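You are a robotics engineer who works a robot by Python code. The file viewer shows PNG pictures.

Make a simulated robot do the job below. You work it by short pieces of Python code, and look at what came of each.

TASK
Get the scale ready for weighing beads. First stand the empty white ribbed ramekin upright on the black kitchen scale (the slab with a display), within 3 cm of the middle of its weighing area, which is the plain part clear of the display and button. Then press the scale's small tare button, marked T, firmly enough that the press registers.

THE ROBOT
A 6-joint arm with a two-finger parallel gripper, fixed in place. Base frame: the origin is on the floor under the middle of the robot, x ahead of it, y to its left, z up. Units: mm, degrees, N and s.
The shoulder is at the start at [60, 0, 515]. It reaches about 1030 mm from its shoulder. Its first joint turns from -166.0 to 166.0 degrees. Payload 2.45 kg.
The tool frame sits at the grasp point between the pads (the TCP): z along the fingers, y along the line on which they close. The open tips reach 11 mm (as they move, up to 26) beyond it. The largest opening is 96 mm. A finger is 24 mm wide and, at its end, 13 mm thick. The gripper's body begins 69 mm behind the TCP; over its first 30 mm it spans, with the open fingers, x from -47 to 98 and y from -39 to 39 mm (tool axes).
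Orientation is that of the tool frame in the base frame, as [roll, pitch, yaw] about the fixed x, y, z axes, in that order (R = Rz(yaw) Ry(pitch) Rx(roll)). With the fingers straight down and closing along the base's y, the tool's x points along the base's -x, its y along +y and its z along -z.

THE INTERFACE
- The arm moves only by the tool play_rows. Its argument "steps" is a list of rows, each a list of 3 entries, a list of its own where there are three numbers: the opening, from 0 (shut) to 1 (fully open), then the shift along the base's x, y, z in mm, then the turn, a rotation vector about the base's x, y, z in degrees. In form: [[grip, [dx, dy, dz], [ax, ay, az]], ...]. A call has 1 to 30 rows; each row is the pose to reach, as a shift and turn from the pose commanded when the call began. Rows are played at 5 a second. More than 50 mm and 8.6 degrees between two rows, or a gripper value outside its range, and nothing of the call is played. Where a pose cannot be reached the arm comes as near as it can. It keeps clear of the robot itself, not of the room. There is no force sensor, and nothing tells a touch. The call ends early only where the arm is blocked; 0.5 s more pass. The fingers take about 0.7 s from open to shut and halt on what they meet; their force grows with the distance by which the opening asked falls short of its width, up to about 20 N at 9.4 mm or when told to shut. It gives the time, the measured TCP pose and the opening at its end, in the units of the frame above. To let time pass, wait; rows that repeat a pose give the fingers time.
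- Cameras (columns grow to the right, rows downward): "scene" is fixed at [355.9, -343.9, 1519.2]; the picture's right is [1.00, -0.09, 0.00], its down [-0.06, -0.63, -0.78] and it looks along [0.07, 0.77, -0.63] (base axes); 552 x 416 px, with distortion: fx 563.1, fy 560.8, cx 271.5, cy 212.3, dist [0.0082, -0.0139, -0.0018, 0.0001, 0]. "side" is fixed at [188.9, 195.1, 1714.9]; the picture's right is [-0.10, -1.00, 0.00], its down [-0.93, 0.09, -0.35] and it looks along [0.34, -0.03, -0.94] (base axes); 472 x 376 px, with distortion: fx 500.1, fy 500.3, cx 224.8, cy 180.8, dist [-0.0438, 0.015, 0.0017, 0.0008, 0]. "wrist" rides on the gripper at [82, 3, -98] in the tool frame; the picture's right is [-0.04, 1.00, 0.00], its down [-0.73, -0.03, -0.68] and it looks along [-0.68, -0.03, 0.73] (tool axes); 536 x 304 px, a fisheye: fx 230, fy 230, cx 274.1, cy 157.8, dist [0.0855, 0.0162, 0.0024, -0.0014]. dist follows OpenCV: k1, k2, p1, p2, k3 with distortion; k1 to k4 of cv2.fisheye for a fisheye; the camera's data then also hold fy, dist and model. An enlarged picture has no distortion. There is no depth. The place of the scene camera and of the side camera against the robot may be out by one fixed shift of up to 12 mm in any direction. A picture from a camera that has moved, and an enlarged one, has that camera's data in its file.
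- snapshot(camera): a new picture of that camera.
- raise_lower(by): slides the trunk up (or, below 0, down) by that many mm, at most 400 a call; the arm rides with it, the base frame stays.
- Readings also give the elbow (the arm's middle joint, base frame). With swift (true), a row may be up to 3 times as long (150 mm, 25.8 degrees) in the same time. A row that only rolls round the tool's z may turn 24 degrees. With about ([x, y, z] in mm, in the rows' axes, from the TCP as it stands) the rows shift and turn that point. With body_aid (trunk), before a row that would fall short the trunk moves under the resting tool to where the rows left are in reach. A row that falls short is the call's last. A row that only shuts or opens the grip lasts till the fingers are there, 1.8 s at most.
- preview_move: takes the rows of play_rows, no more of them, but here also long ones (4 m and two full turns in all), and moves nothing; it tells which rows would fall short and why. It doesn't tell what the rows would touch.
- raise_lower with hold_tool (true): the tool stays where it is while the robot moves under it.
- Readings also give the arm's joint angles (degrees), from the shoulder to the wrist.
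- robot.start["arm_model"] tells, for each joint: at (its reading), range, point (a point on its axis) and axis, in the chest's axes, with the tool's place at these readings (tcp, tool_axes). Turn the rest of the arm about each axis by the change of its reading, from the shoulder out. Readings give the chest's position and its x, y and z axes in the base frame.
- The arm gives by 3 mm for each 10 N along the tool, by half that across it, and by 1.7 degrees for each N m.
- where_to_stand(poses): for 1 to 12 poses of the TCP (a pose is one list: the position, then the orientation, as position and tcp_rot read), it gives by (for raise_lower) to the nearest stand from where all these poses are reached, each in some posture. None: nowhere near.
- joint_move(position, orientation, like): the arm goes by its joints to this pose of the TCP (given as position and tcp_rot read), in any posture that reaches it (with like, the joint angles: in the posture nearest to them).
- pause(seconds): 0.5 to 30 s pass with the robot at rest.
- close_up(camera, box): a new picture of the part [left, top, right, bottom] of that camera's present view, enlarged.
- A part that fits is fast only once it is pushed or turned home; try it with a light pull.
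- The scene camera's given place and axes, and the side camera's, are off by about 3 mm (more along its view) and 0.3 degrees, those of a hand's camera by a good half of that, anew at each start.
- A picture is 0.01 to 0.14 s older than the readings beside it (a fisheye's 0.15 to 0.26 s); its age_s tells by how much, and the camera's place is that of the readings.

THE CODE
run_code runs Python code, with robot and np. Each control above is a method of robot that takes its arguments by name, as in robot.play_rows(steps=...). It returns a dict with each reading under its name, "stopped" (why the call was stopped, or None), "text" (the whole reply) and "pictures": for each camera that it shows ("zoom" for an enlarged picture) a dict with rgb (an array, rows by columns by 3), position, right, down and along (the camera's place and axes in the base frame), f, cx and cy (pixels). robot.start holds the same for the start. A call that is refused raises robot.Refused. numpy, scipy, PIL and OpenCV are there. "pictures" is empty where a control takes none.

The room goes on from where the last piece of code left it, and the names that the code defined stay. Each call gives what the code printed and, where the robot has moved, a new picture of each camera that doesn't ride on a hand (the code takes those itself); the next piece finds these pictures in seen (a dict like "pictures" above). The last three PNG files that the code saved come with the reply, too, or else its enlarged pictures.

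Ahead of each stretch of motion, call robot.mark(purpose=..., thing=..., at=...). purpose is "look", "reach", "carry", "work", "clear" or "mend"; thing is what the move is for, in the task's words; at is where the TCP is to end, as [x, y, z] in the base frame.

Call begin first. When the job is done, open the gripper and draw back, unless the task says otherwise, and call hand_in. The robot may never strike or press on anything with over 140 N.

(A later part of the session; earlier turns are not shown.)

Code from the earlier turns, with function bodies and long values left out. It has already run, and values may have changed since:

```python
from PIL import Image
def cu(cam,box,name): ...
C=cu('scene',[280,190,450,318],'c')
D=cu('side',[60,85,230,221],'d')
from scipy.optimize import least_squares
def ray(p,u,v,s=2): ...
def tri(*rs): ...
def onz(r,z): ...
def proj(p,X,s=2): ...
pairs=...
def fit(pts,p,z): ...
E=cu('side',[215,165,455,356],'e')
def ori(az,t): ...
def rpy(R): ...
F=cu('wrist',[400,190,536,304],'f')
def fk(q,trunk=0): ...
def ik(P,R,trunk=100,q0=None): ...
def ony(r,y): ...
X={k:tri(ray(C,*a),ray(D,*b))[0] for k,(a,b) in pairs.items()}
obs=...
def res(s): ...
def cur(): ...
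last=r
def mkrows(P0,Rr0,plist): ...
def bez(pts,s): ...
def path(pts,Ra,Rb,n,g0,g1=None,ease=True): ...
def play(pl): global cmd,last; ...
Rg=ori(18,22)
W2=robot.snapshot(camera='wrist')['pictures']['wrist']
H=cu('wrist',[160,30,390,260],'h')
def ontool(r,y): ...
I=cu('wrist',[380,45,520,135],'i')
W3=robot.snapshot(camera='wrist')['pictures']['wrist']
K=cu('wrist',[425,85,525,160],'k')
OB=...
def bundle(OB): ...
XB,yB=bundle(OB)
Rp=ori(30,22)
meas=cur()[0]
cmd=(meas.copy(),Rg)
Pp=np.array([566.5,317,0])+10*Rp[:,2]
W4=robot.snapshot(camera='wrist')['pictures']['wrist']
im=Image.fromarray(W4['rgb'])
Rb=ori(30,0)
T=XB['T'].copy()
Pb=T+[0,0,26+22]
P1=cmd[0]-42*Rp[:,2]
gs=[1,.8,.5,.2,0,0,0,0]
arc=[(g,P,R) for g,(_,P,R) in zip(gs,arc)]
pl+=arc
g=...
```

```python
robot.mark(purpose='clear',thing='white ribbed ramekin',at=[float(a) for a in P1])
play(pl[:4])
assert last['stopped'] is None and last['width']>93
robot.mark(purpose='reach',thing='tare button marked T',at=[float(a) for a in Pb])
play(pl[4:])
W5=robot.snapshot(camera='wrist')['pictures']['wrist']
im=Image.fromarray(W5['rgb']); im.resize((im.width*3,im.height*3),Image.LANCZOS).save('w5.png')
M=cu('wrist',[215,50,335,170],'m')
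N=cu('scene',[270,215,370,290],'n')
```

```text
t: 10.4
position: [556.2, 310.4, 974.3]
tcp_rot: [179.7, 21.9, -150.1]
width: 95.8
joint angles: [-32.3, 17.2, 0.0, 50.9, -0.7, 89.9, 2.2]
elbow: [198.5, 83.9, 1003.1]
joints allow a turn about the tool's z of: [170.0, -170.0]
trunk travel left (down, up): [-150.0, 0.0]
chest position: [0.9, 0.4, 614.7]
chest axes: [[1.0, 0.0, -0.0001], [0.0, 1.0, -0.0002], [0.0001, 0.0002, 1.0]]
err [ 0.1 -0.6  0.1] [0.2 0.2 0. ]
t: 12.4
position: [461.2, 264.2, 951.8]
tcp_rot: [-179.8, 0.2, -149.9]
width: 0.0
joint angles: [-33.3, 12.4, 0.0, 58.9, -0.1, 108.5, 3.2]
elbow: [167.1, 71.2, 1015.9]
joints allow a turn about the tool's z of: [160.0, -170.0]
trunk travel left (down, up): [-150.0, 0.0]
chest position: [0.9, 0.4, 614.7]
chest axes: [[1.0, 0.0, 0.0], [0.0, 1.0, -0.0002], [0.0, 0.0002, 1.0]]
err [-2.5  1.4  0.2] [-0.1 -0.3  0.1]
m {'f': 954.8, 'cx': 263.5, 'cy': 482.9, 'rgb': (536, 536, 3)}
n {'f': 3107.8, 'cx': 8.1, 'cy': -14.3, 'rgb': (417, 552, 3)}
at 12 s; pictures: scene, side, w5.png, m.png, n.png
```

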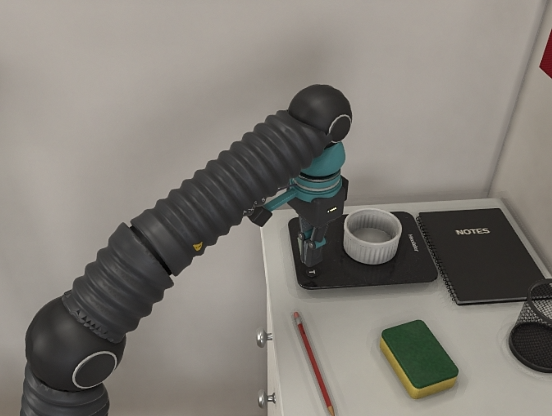

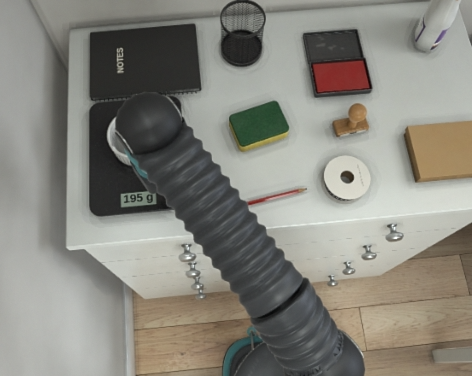

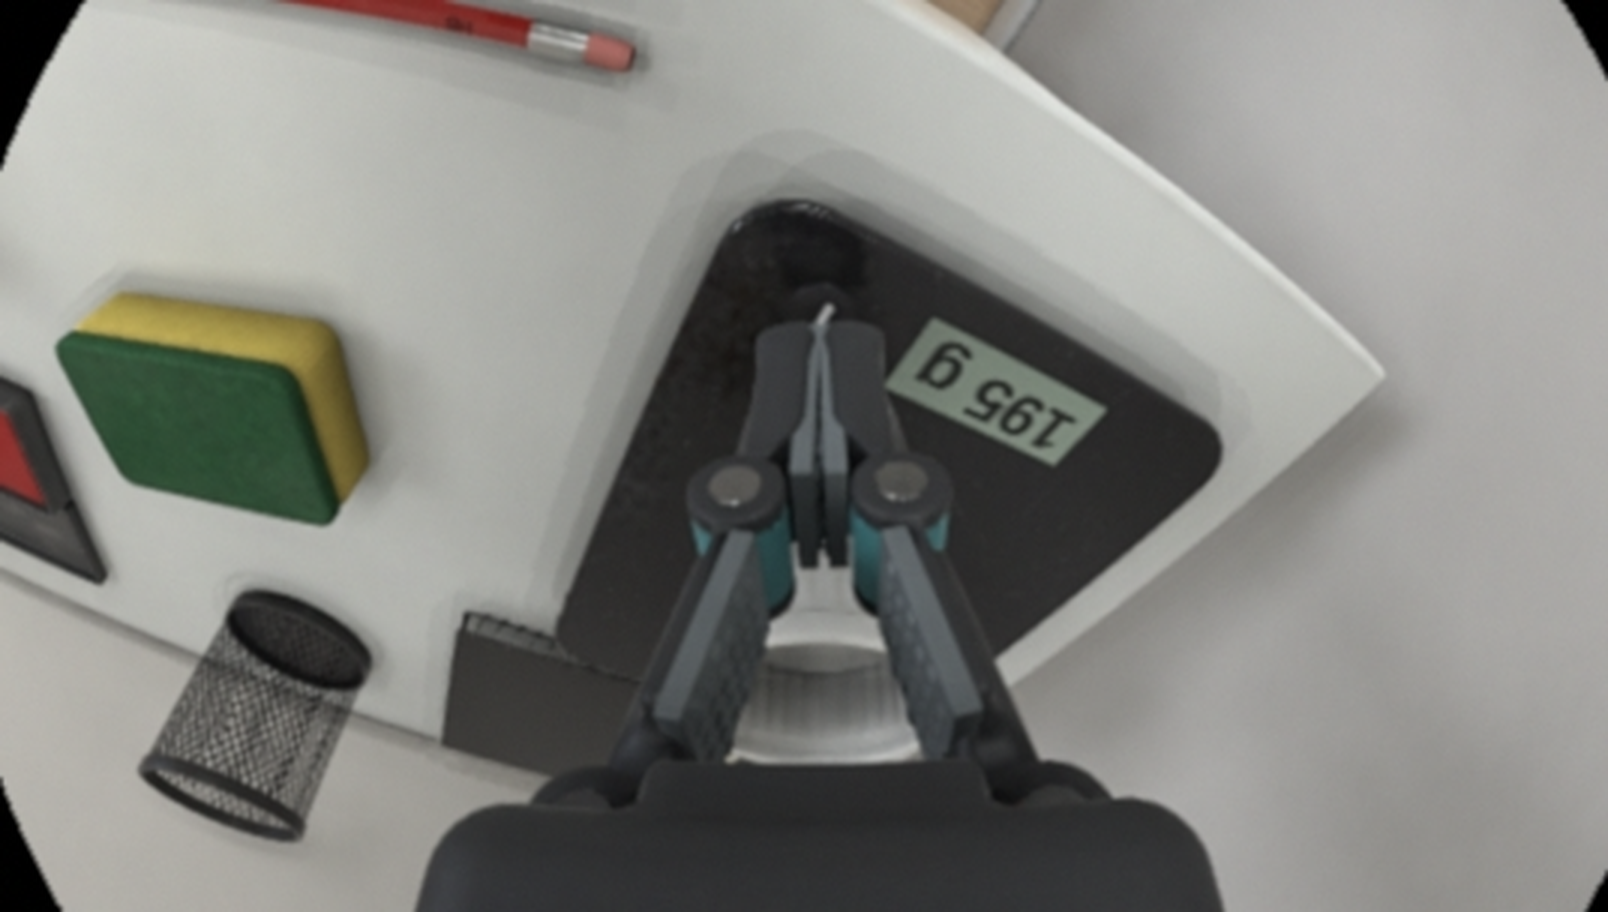

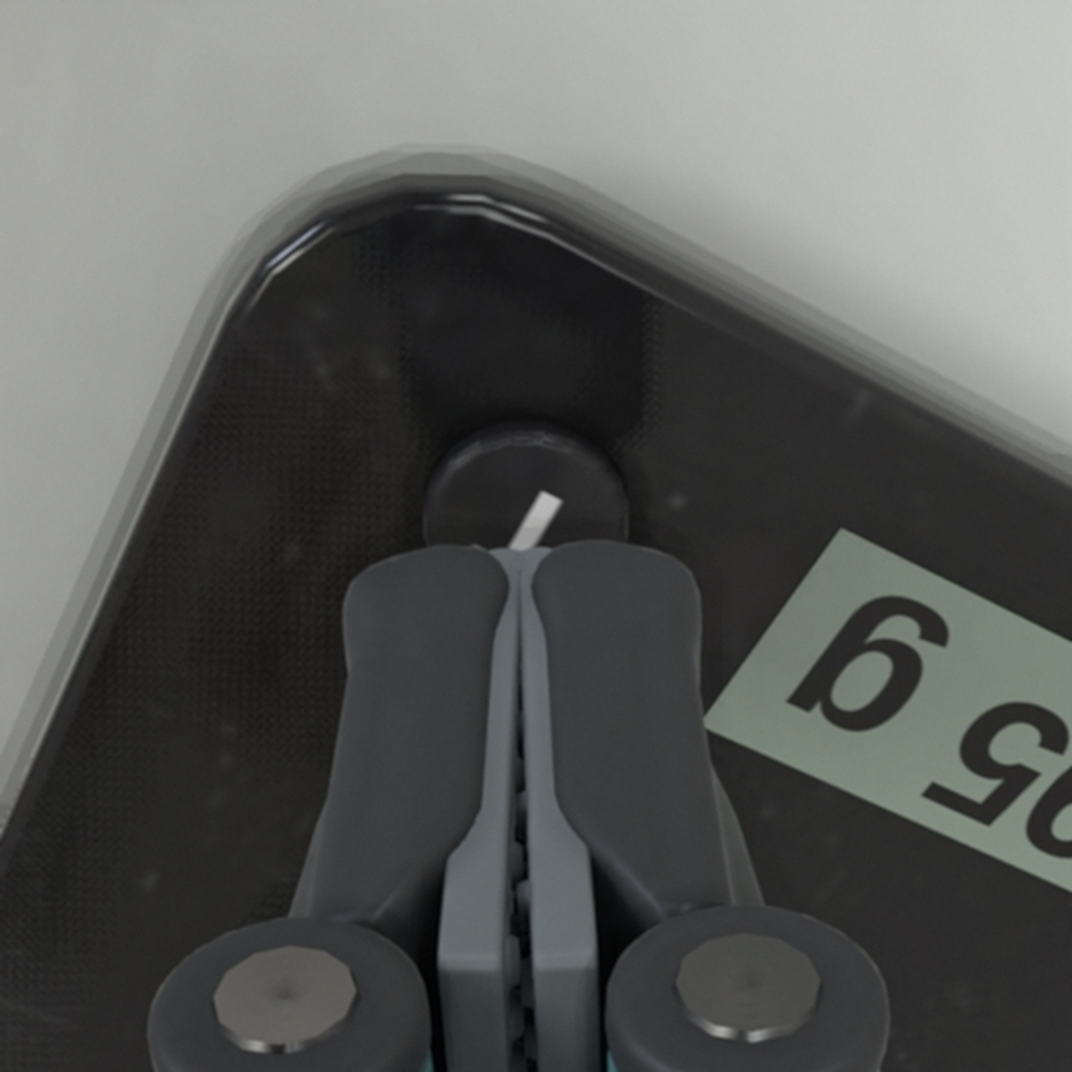

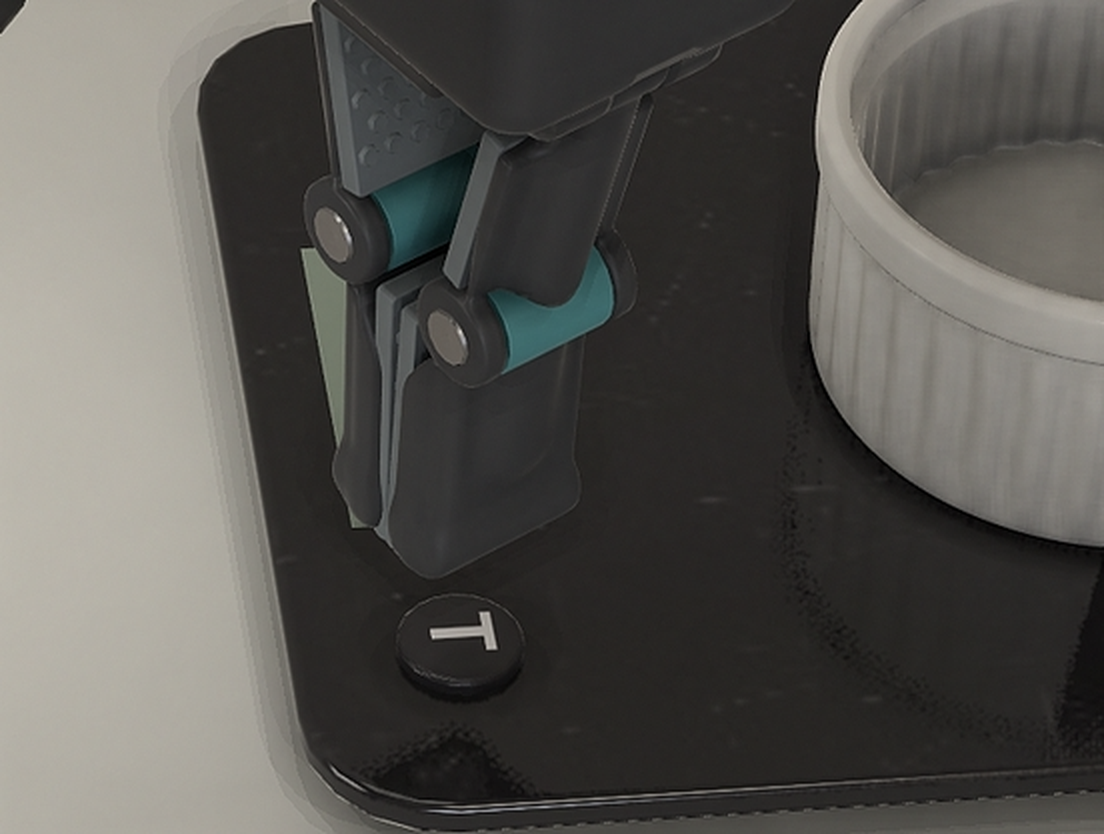

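```python
OB2=OB+[('dispNR','wrist',4,M,(841,528),2),('dispFR','wrist',4,M,(703,725),2),('T','wrist',4,M,(526,531),2),('dispNL','wrist',4,W5,(1108,408),3),('dispFL','wrist',4,W5,(1056,466),3)]
XB,yB=bundle(OB2)
Pc,Rc=cur()
print('button by this view',onz(ray(M,526,531),XB['T'][2]), 'in tool',Rc.T@(XB['T']-Pc))
o,d=ray(M,522,548); o=Rc.T@(o-Pc); d=Rc.T@d
for x in (10,11,12): print('tip edge',o+d*(x-o[0])/d[0])
print('button r',np.linalg.norm(onz(ray(M,424,530),903.6)-onz(ray(M,629,525),903.6))/2)
```

```text
H [638.1 337.6 900.7] [1.7 1.6 1.6]
T [463.2 263.1 902.8] [1.1 1.1 1.1]
dispFL [474.7 347.5 900.8] [1.1 1.3 1.2]
dispFR [474.7 287.7 900.8] [1.1 1.1 1.1]
dispNL [450.9 347.4 900.5] [1.1 1.3 1.2]
dispNR [451.  287.8 900.4] [1.1 1.1 1.1]
eraser [429.8 198.2 887.4] [1.1 1.2 1.3]
r [637.3 297.1 901.7] [1.7 1.5 1.5]
tip [457.5  25.5 885.7] [1.4 1.3 1.6]
shift [-5.8  1.5 -2.4] wrist [-0.32, -0.53, -0.72, 0.0, -0.03, -0.04] cost 21.79563965950803
button by this view [463.2 263.9 902.8] in tool [-1.  -1.8 49. ]
tip edge [10.  -0.9 26.6]
tip edge [11.  -0.8 24.9]
tip edge [12.  -0.8 23.2]
button r 8.7249567645074
at 12 s; pictures: none, as the robot has not moved
```

```python
cmd=(Pc.copy(),Rb)
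base=Pc+Rb@np.array([-1,-.6,0])
Pe=base-[0,0,29.5]
robot.mark(purpose='work',thing='tare button marked T',at=[float(a) for a in Pe])
play([(0,base-[0,0,d],Rb) for d in (11,20,24,27,29.5)])
O=cu('wrist',[235,60,405,190],'o')
Q=cu('scene',[270,215,370,290],'q')
```

```text
t: 13.8
position: [465.5, 265.9, 922.7]
tcp_rot: [-179.8, 0.2, -149.9]
width: 0.0
joint angles: [-33.2, 11.2, 0.0, 65.1, -0.1, 103.5, 3.1]
elbow: [160.4, 65.3, 1014.7]
joints allow a turn about the tool's z of: [170.0, -170.0]
trunk travel left (down, up): [-150.0, 0.0]
chest position: [0.9, 0.4, 614.7]
chest axes: [[1.0, 0.0, 0.0], [0.0, 1.0, -0.0001], [0.0, 0.0001, 1.0]]
err [3.1 1.7 0.4] [-0.1 -0.3  0.1]
o {'f': 647.4, 'cx': 115.7, 'cy': 375.4, 'rgb': (536, 536, 3)}
q {'f': 3107.8, 'cx': 8.1, 'cy': -14.3, 'rgb': (417, 552, 3)}
at 14 s; pictures: scene, side, o.png, q.png
```

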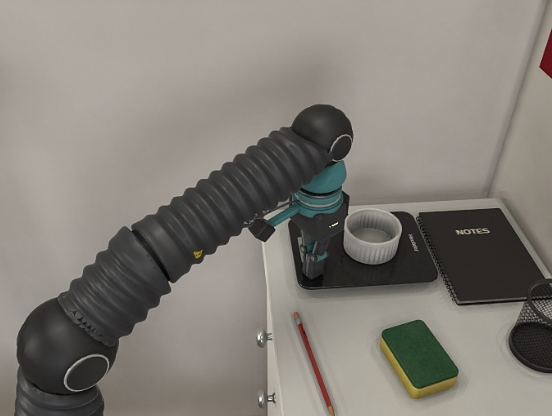

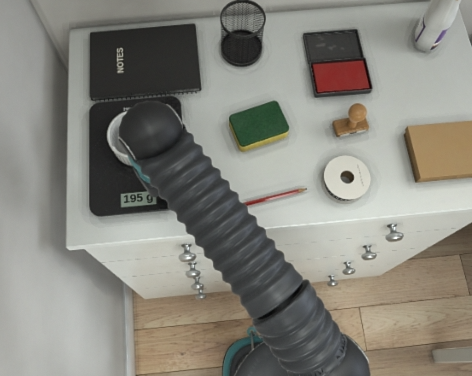

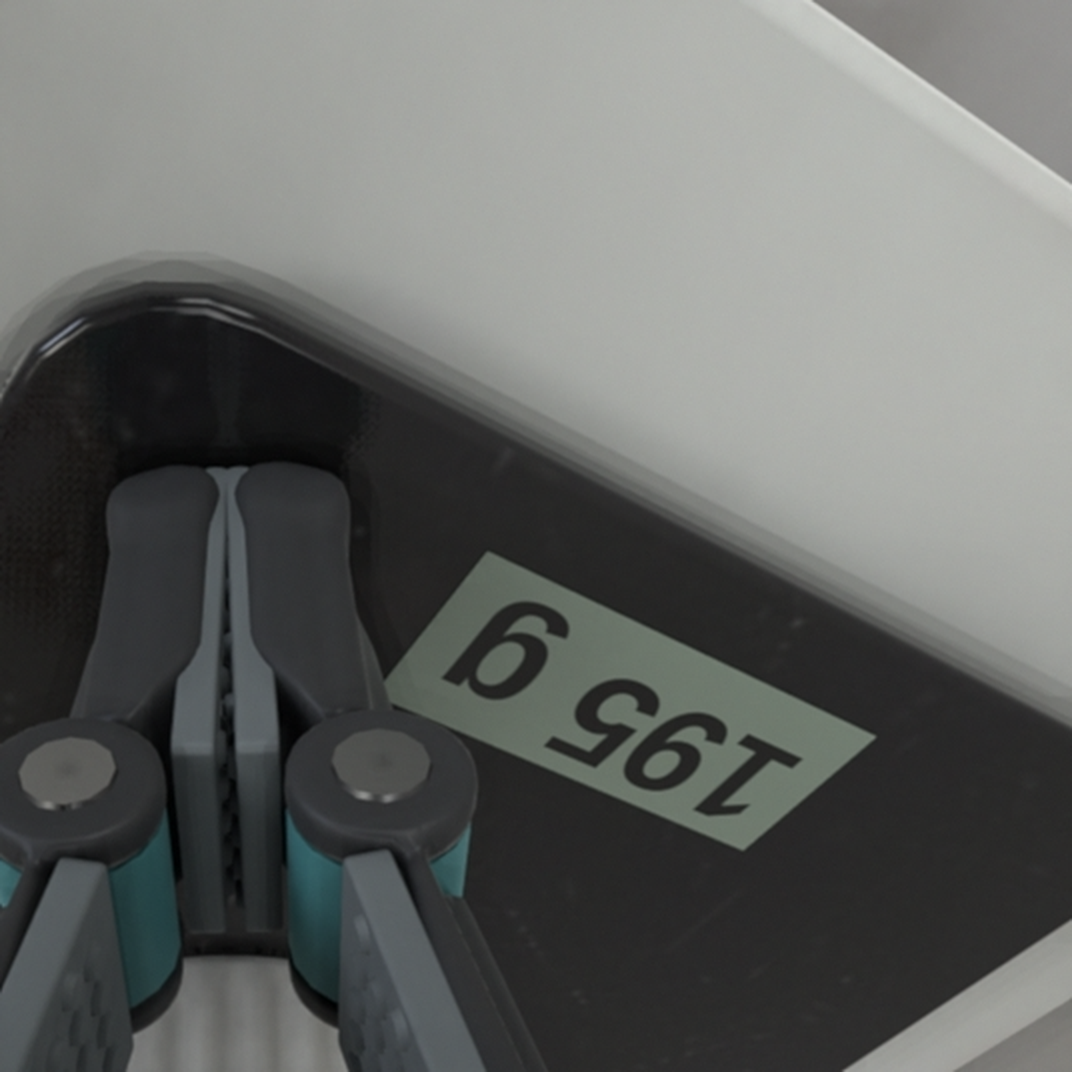

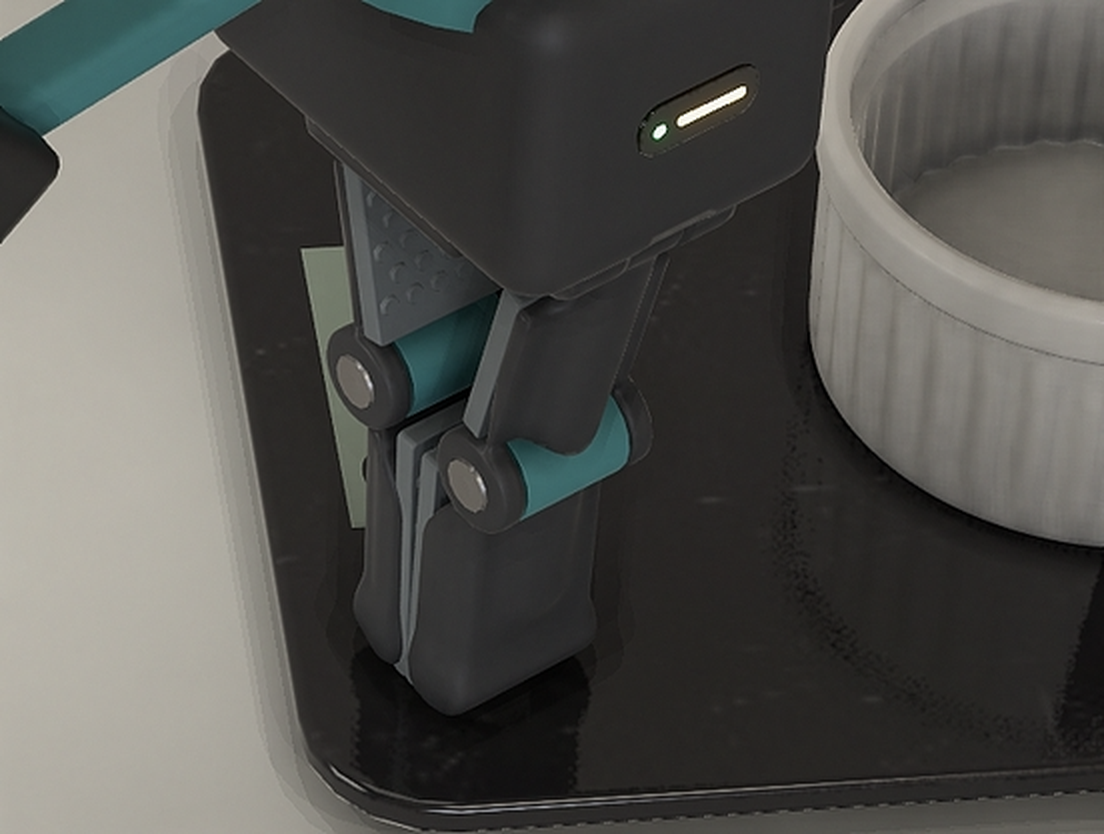

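```python
Pc2,Rc2=cur()
# camera shift needed to make the display corners fit
def camfit(obsl):
    def f(s):
        return np.concatenate([np.cross(XB[k]-ray(p,*uv,s=sc)[0]-s,ray(p,*uv,s=sc)[1]) for k,p,uv,sc in obsl])
    r=least_squares(f,[0,0,0]); return r.x,np.abs(r.fun).max()
print('before',camfit([('dispNR',M,(841,528),2),('dispFR',M,(703,725),2),('dispNL',W5,(1108,408),3),('dispFL',W5,(1056,466),3)]))
print('now',camfit([('dispNR',O,(487,550),2),('dispNL',O,(877,736),2),('dispFL',O,(745,851),2)]))
# scene: screw head
scr=Pc+Rc@np.array([15,-12,-22.])-yB[:3]
a=onz(ray(N,447,337),scr[2]); print(a,scr)
print('expected',proj(Q,a+(Pc2-Pc)),'seen (466,486); per mm of z',proj(Q,a+[0,0,-1])-proj(Q,a))
U=cu('scene',[292,255,332,285],'u')
```

```text
before (array([-0.9, -1.7,  1.9]), np.float64(0.323597571572634))
now (array([-1.7, -0.2,  0.3]), np.float64(0.06603813020641525))
[464.5 242.6 976.2] [460.  244.8 976.2]
expected [[467.9 488.6]] seen (466,486); per mm of z [[-0.3  5.7]]
u {'f': 7769.5, 'cx': -282.9, 'cy': -591.3, 'rgb': (417, 552, 3)}
at 14 s; pictures: u.png
```

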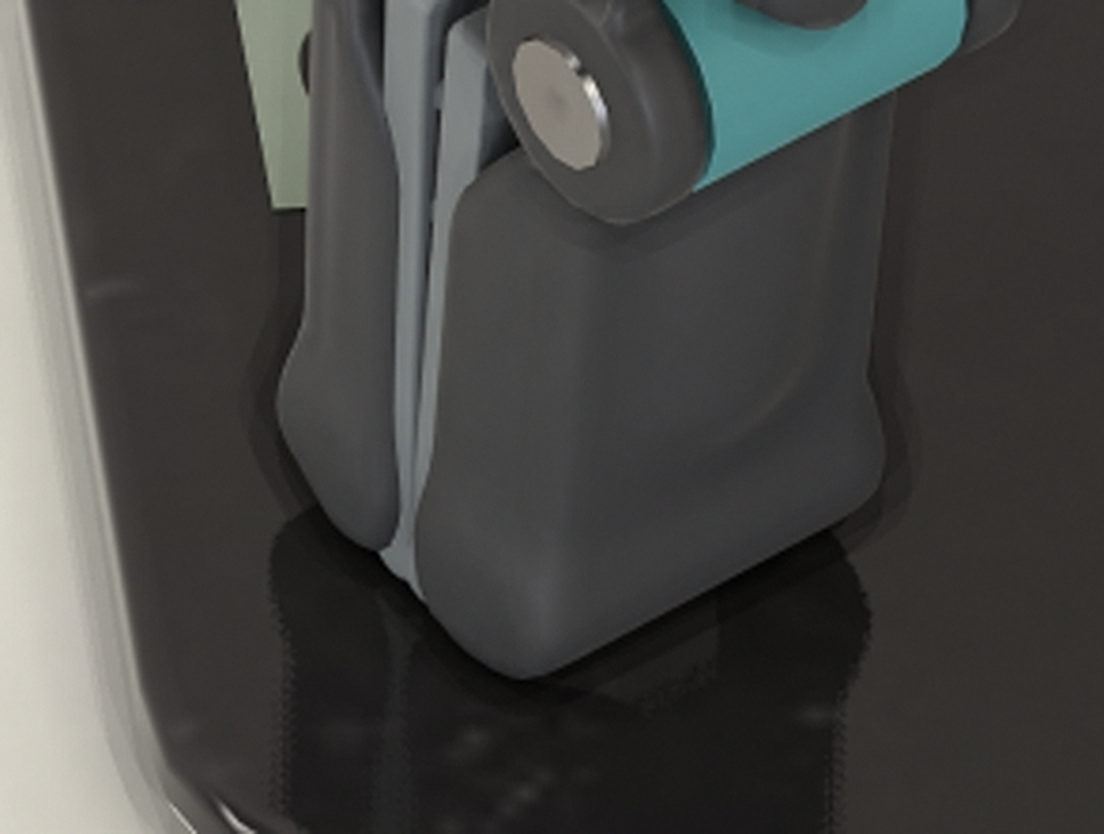

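```python
V=robot.close_up(camera='wrist',box=[250,85,300,135])['pictures']['zoom']
def br(p,name,gain=3,lo=10):
    a=np.clip((p['rgb'].astype(float)-lo)*gain,0,255).astype(np.uint8)
    im=Image.fromarray(a); im.resize((im.width*2,im.height*2),Image.LANCZOS).save(name)
br(V,'v.png',3.5); br(U,'u2.png',3.5); br(K,'k2.png',3)
print({a:b for a,b in V.items() if a!='rgb'})
```

```text
{'position': array([ 393.4,  224.9, 1020.9]), 'right': array([-0.5,  0.9, -0. ]), 'down': array([0.6, 0.3, 0.7]), 'along': array([ 0.6,  0.3, -0.7]), 'f': 1999.5, 'cx': 259.7, 'cy': 692.6, 'age_s': 0.207}
at 14 s; pictures: v.png, u2.png, k2.png
```

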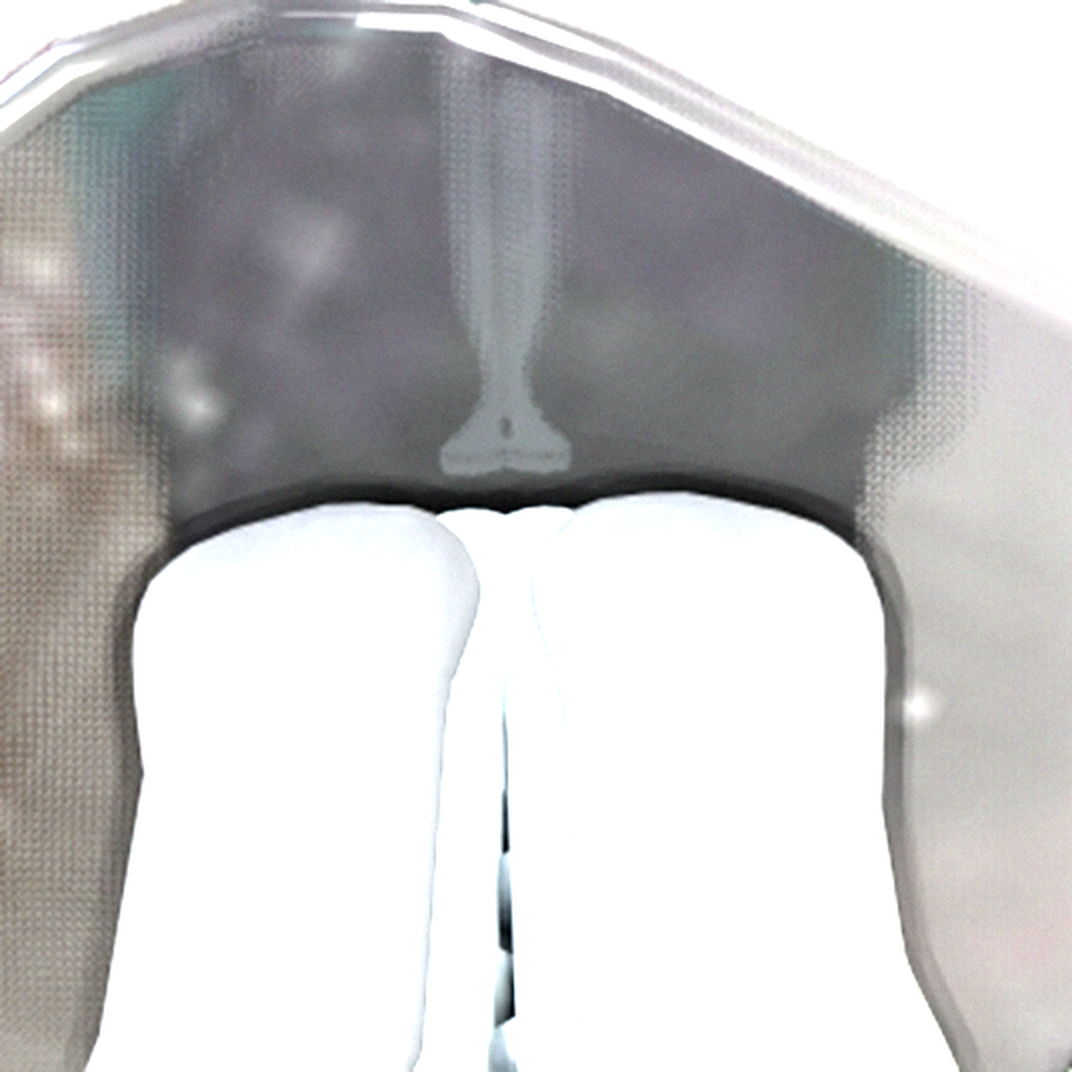

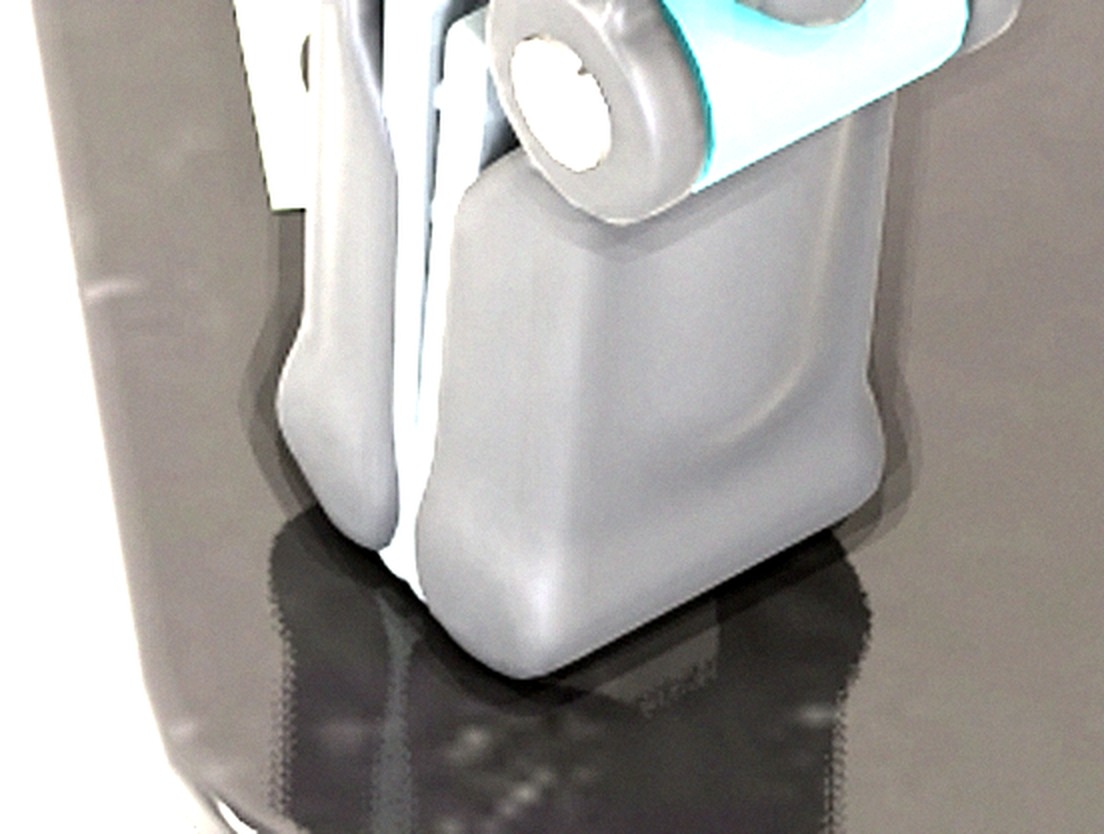

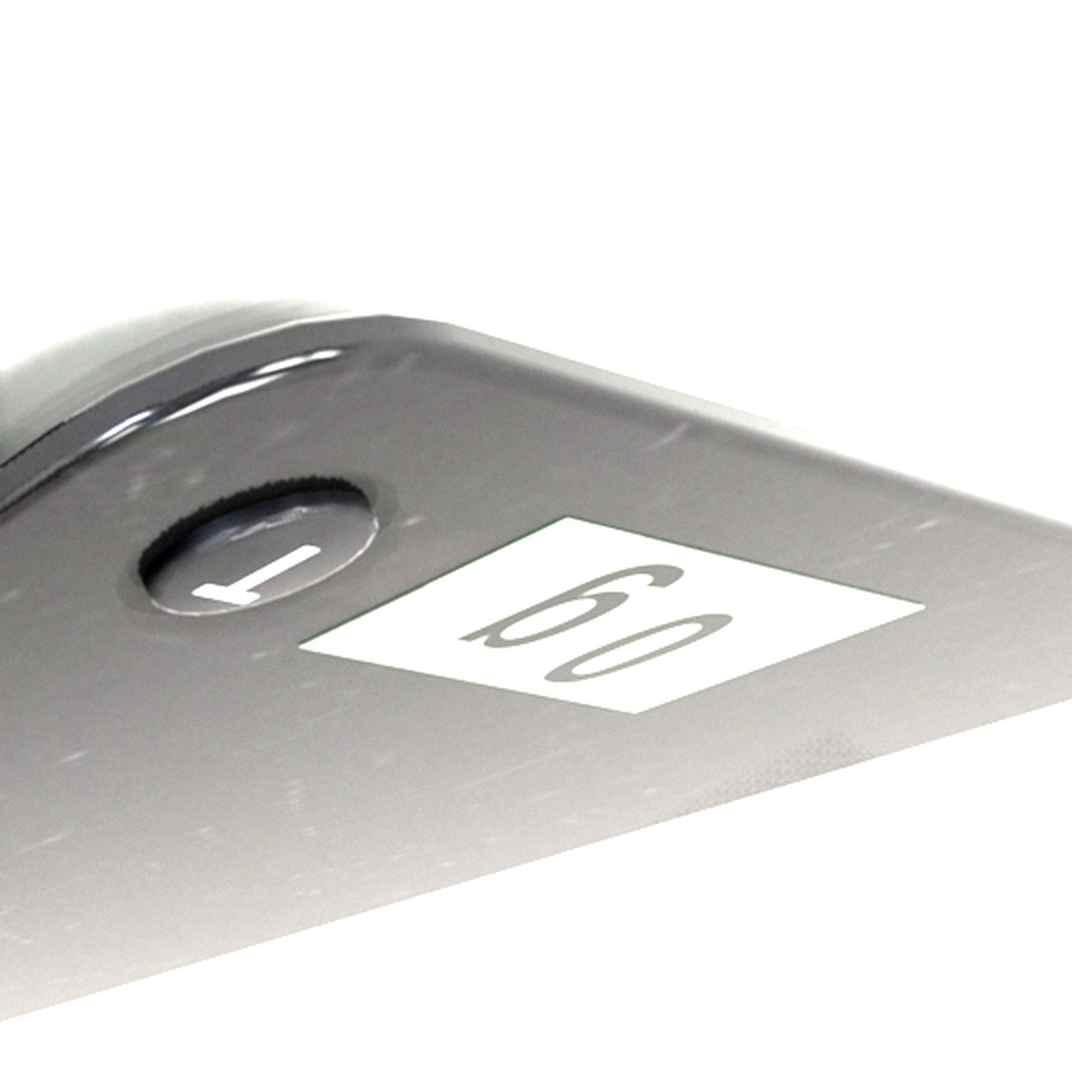

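```python
Pe2=cmd[0]-[0,0,4.5]
robot.mark(purpose='work',thing='tare button marked T',at=[float(a) for a in Pe2])
play([(0,cmd[0]-[0,0,2.5],Rb),(0,Pe2,Rb)])
O2=cu('wrist',[235,60,405,190],'o')
V2=robot.close_up(camera='wrist',box=[250,85,300,135])['pictures']['zoom']; br(V2,'v.png',3.5)
Q2=cu('scene',[270,215,370,290],'q')
```

```text
t: 14.4
position: [465.5, 264.3, 923.2]
tcp_rot: [-180.0, 0.6, -149.9]
width: 0.0
joint angles: [-33.2, 10.9, 0.0, 65.6, -0.2, 102.9, 3.1]
elbow: [159.7, 67.5, 1014.9]
joints allow a turn about the tool's z of: [160.0, -170.0]
trunk travel left (down, up): [-150.0, 0.0]
chest position: [0.9, 0.3, 614.9]
chest axes: [[1.0, -0.0001, 0.0001], [0.0001, 1.0, 0.0001], [-0.0001, -0.0001, 1.0]]
err [3.1 0.1 5.4] [ 0.3 -0.5  0.1]
o {'f': 647.4, 'cx': 115.7, 'cy': 375.4, 'rgb': (536, 536, 3)}
q {'f': 3107.8, 'cx': 8.1, 'cy': -14.3, 'rgb': (417, 552, 3)}
at 14 s; pictures: scene, side, o.png, v.png, q.png
```

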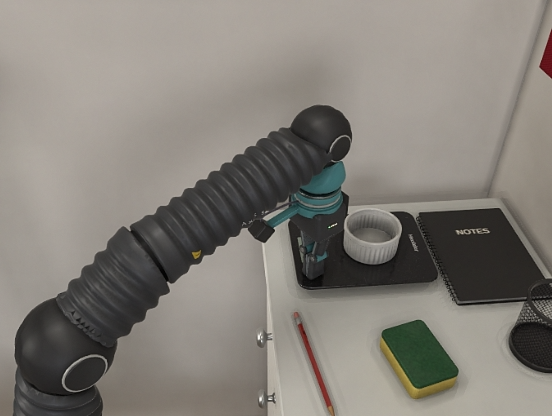

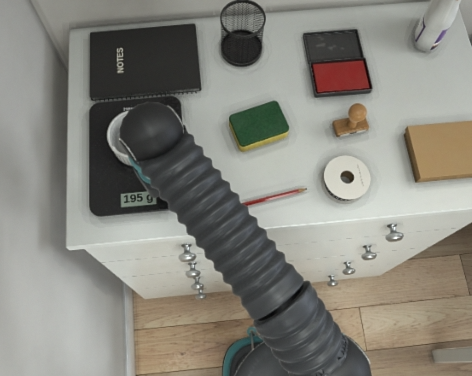

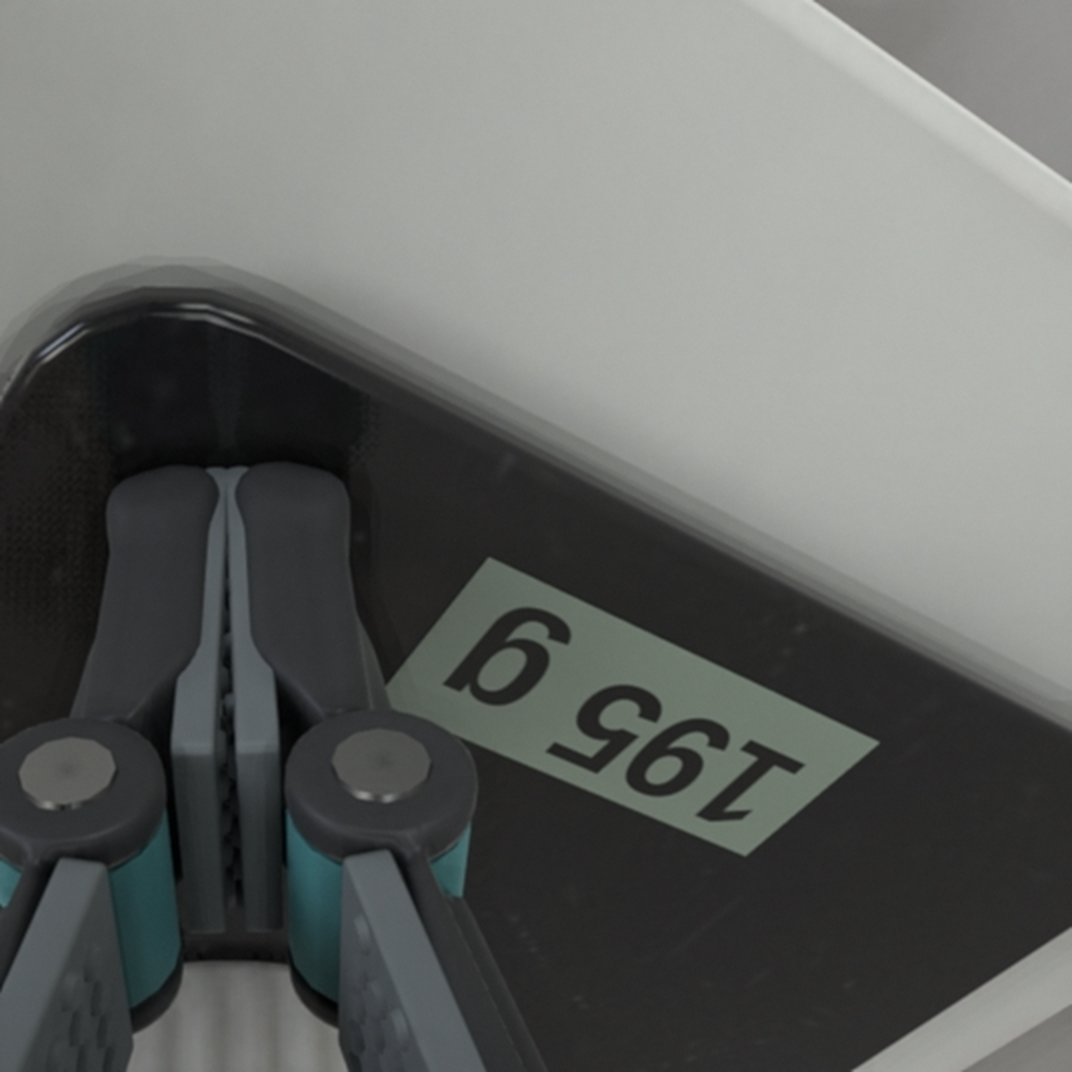

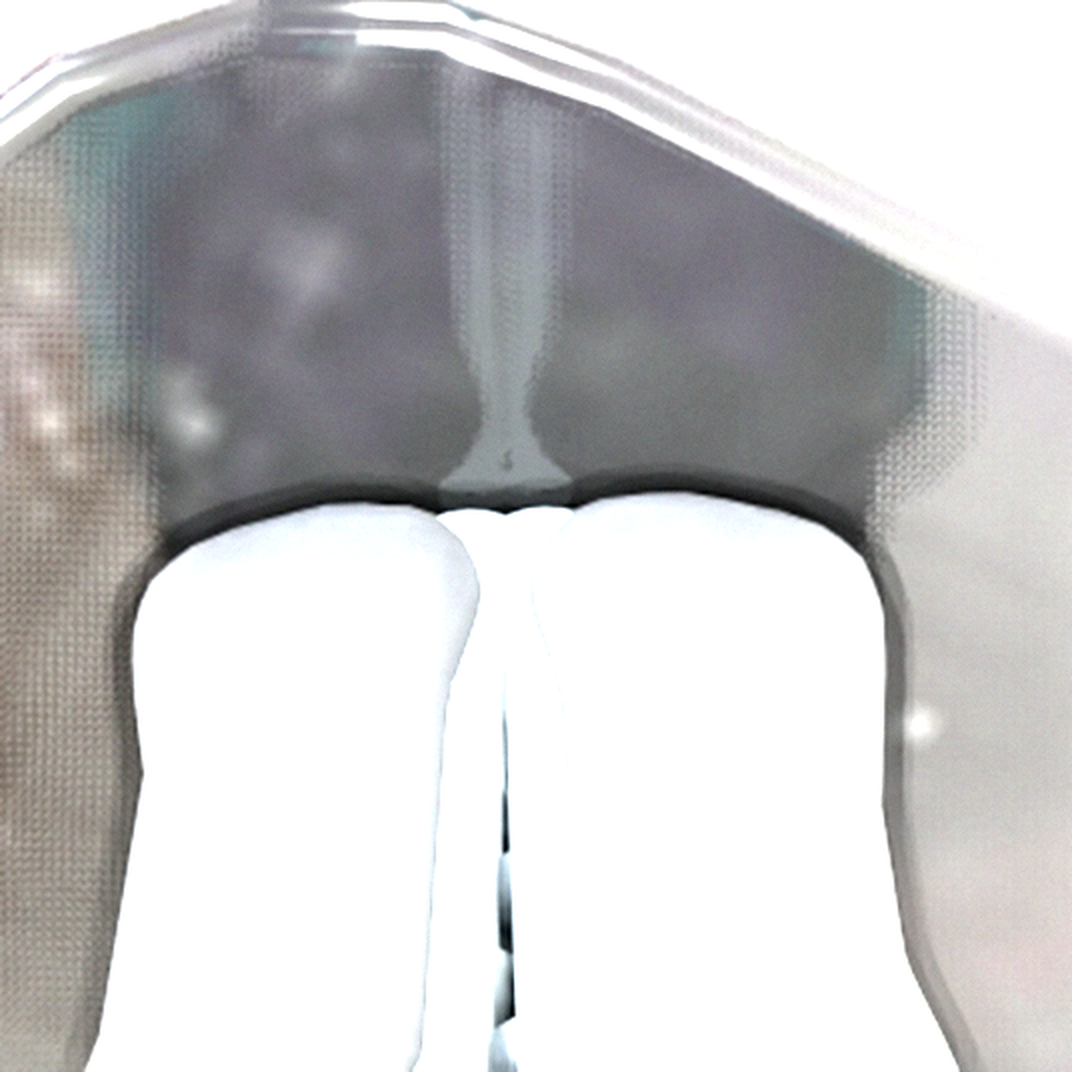

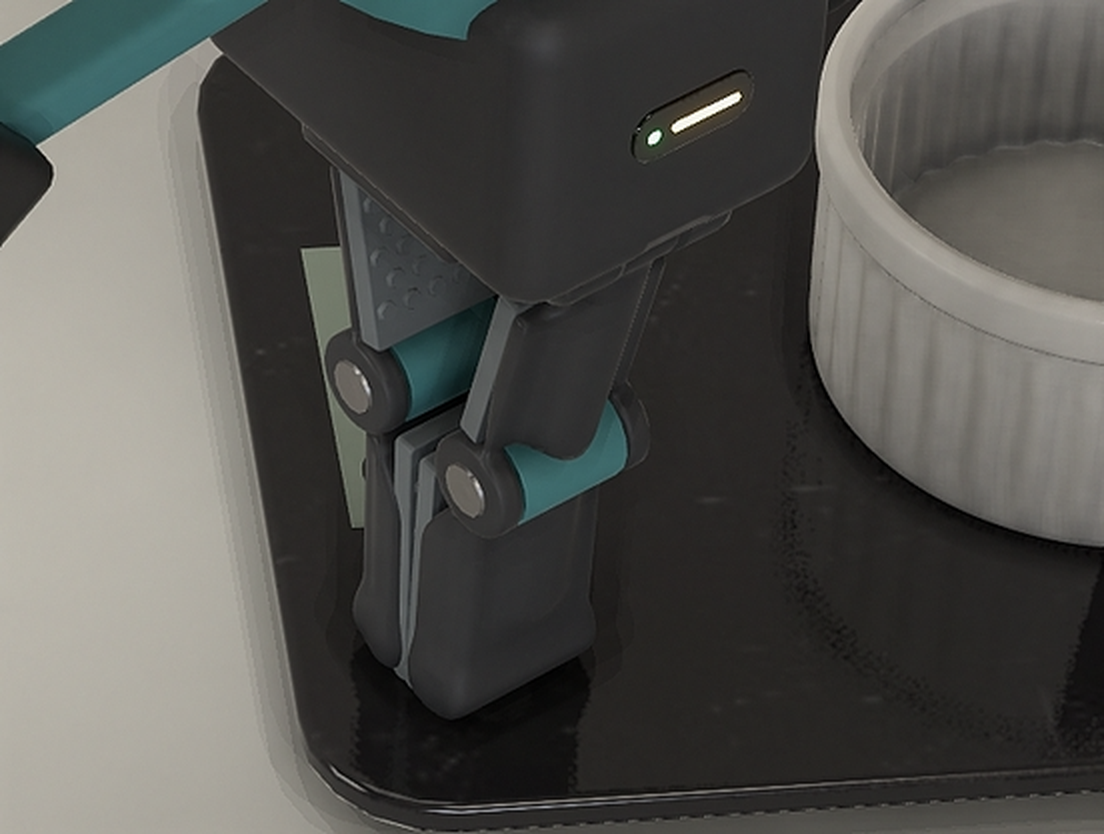

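```python
Pu=cmd[0]+[0,0,40]
robot.mark(purpose='clear',thing='tare button marked T',at=[float(a) for a in Pu])
play([(0,cmd[0]+[0,0,d],Rb) for d in (8,20,32,40)])
O3=cu('wrist',[235,60,405,190],'o')
```

```text
t: 15.5
position: [464.2, 263.6, 958.2]
tcp_rot: [-179.9, 0.3, -149.8]
width: 0.0
joint angles: [-33.1, 13.4, 0.0, 56.4, -0.1, 110.0, 3.0]
elbow: [175.1, 73.3, 1010.2]
joints allow a turn about the tool's z of: [170.0, -170.0]
trunk travel left (down, up): [-150.0, 0.0]
chest position: [0.9, 0.4, 614.7]
chest axes: [[1.0, 0.0001, 0.0], [-0.0001, 1.0, -0.0002], [0.0, 0.0002, 1.0]]
err [ 1.8 -0.6  0.4] [ 0.1 -0.3  0.2]
o {'f': 647.4, 'cx': 115.7, 'cy': 375.4, 'rgb': (536, 536, 3)}
at 15 s; pictures: scene, side, o.png
```

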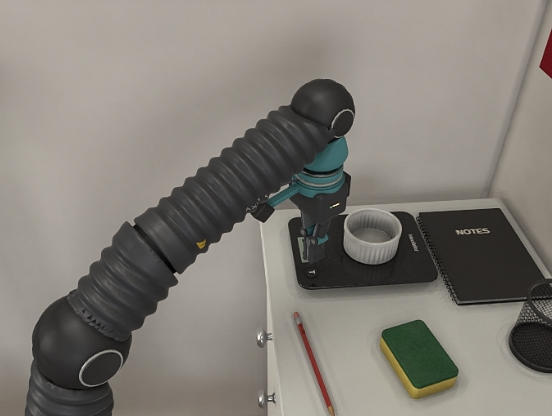

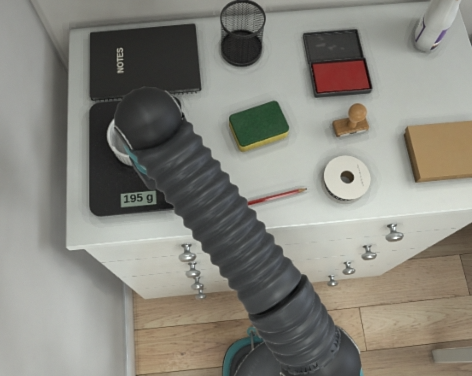

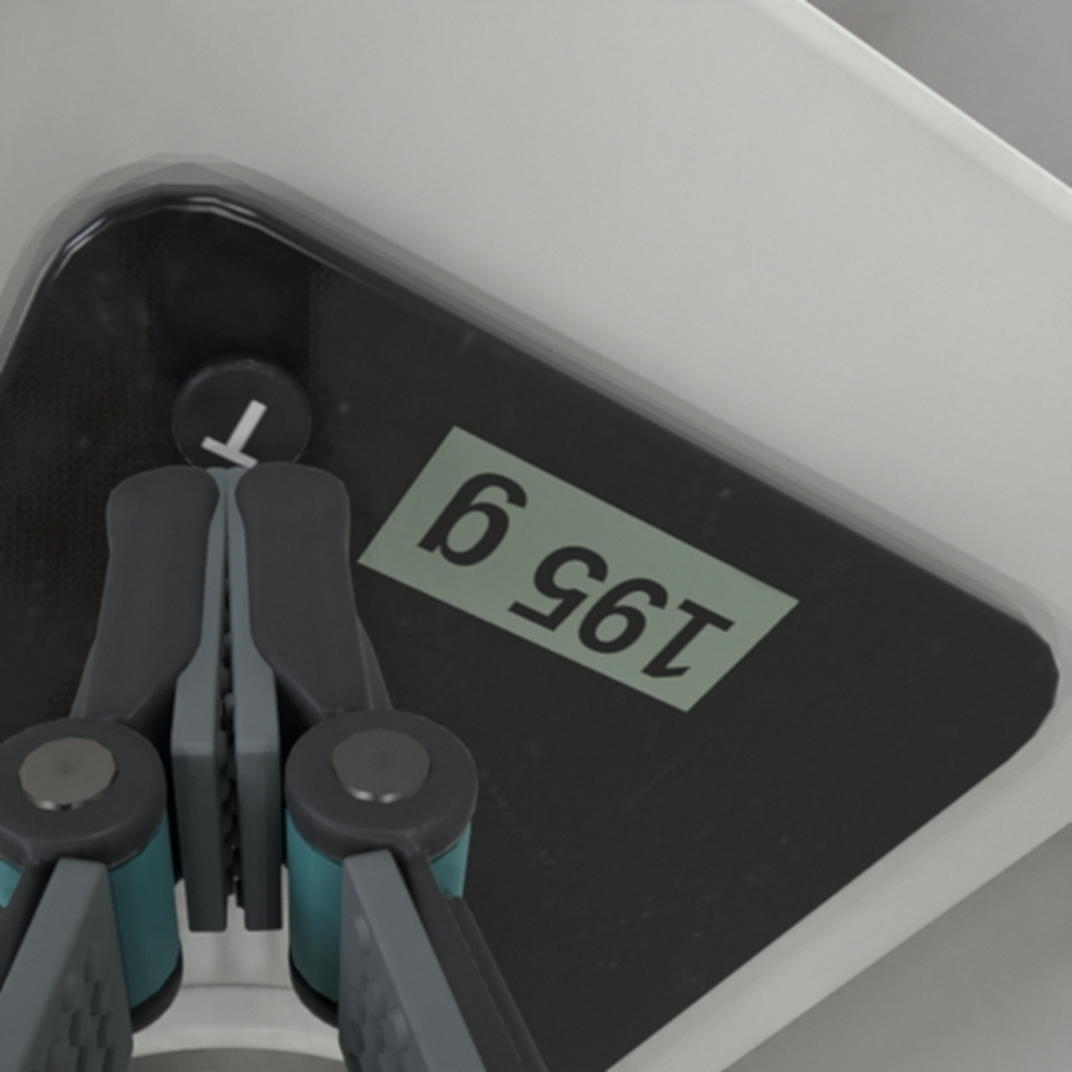

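```python
print(robot.pause(seconds=1.5)['t'])
O4=cu('wrist',[235,60,405,190],'o')
```

```text
17.0
o {'f': 647.4, 'cx': 115.7, 'cy': 375.4, 'rgb': (536, 536, 3)}
at 17 s; pictures: scene, side, o.png
```

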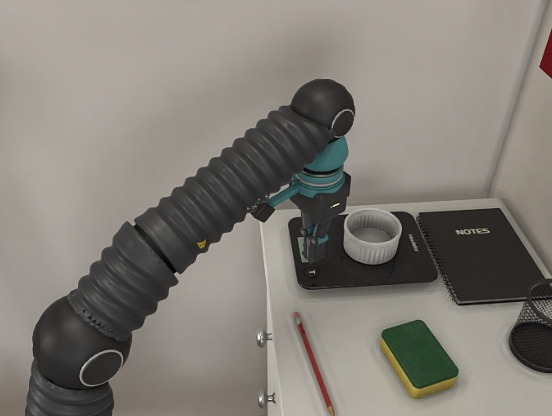

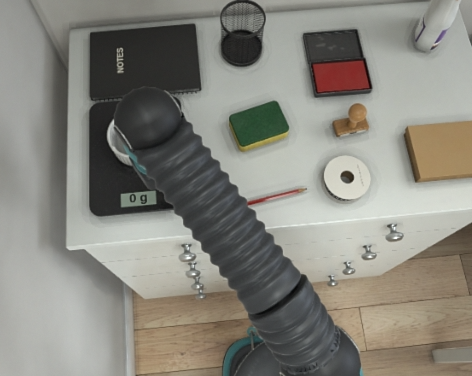

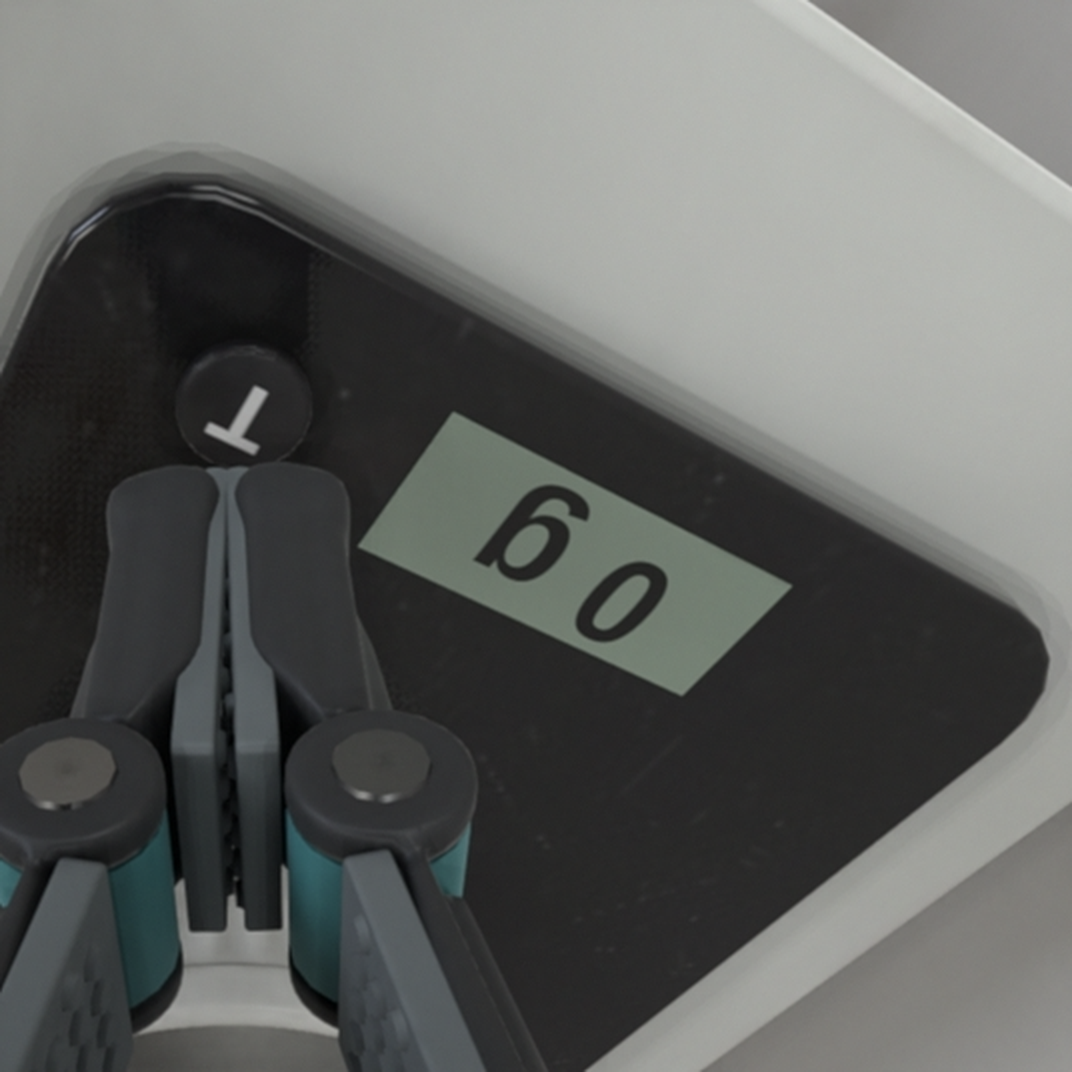

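```python
Pf=np.array([375,205,1000.]); Rf=ori(30,8)
pl=path([cmd[0],cmd[0]+[-20,-12,35],Pf],Rb,Rf,6,0,1)
pv=robot.preview_move(steps=mkrows(cmd[0],cmd[1],pl))['text']; print(pv)
assert 'every row' in pv
robot.mark(purpose='clear',thing='kitchen scale',at=[float(a) for a in Pf])
play(pl)
C2=cu('scene',[280,190,450,318],'c2')
D2=cu('side',[60,85,230,221],'d2')
```

```text
every row is in reach
t: 18.6
position: [376.1, 204.2, 999.6]
tcp_rot: [-179.8, 8.0, -150.0]
width: 95.9
joint angles: [-33.3, -4.5, 0.0, 71.5, -0.7, 105.0, 2.9]
elbow: [65.6, -0.1, 1029.6]
joints allow a turn about the tool's z of: [170.0, -170.0]
trunk travel left (down, up): [-150.0, 0.0]
chest position: [1.0, 0.4, 614.7]
chest axes: [[1.0, 0.0, -0.0001], [0.0, 1.0, -0.0002], [0.0001, 0.0002, 1.0]]
err [ 1.1 -0.8 -0.4] [-0.2 -0.1 -0. ]
c2 {'f': 1826.4, 'cx': -27.4, 'cy': 72.5, 'rgb': (417, 552, 3)}
d2 {'f': 1374.8, 'cx': 457.0, 'cy': 265.4, 'rgb': (376, 472, 3)}
at 19 s; pictures: scene, side, c2.png, d2.png
```

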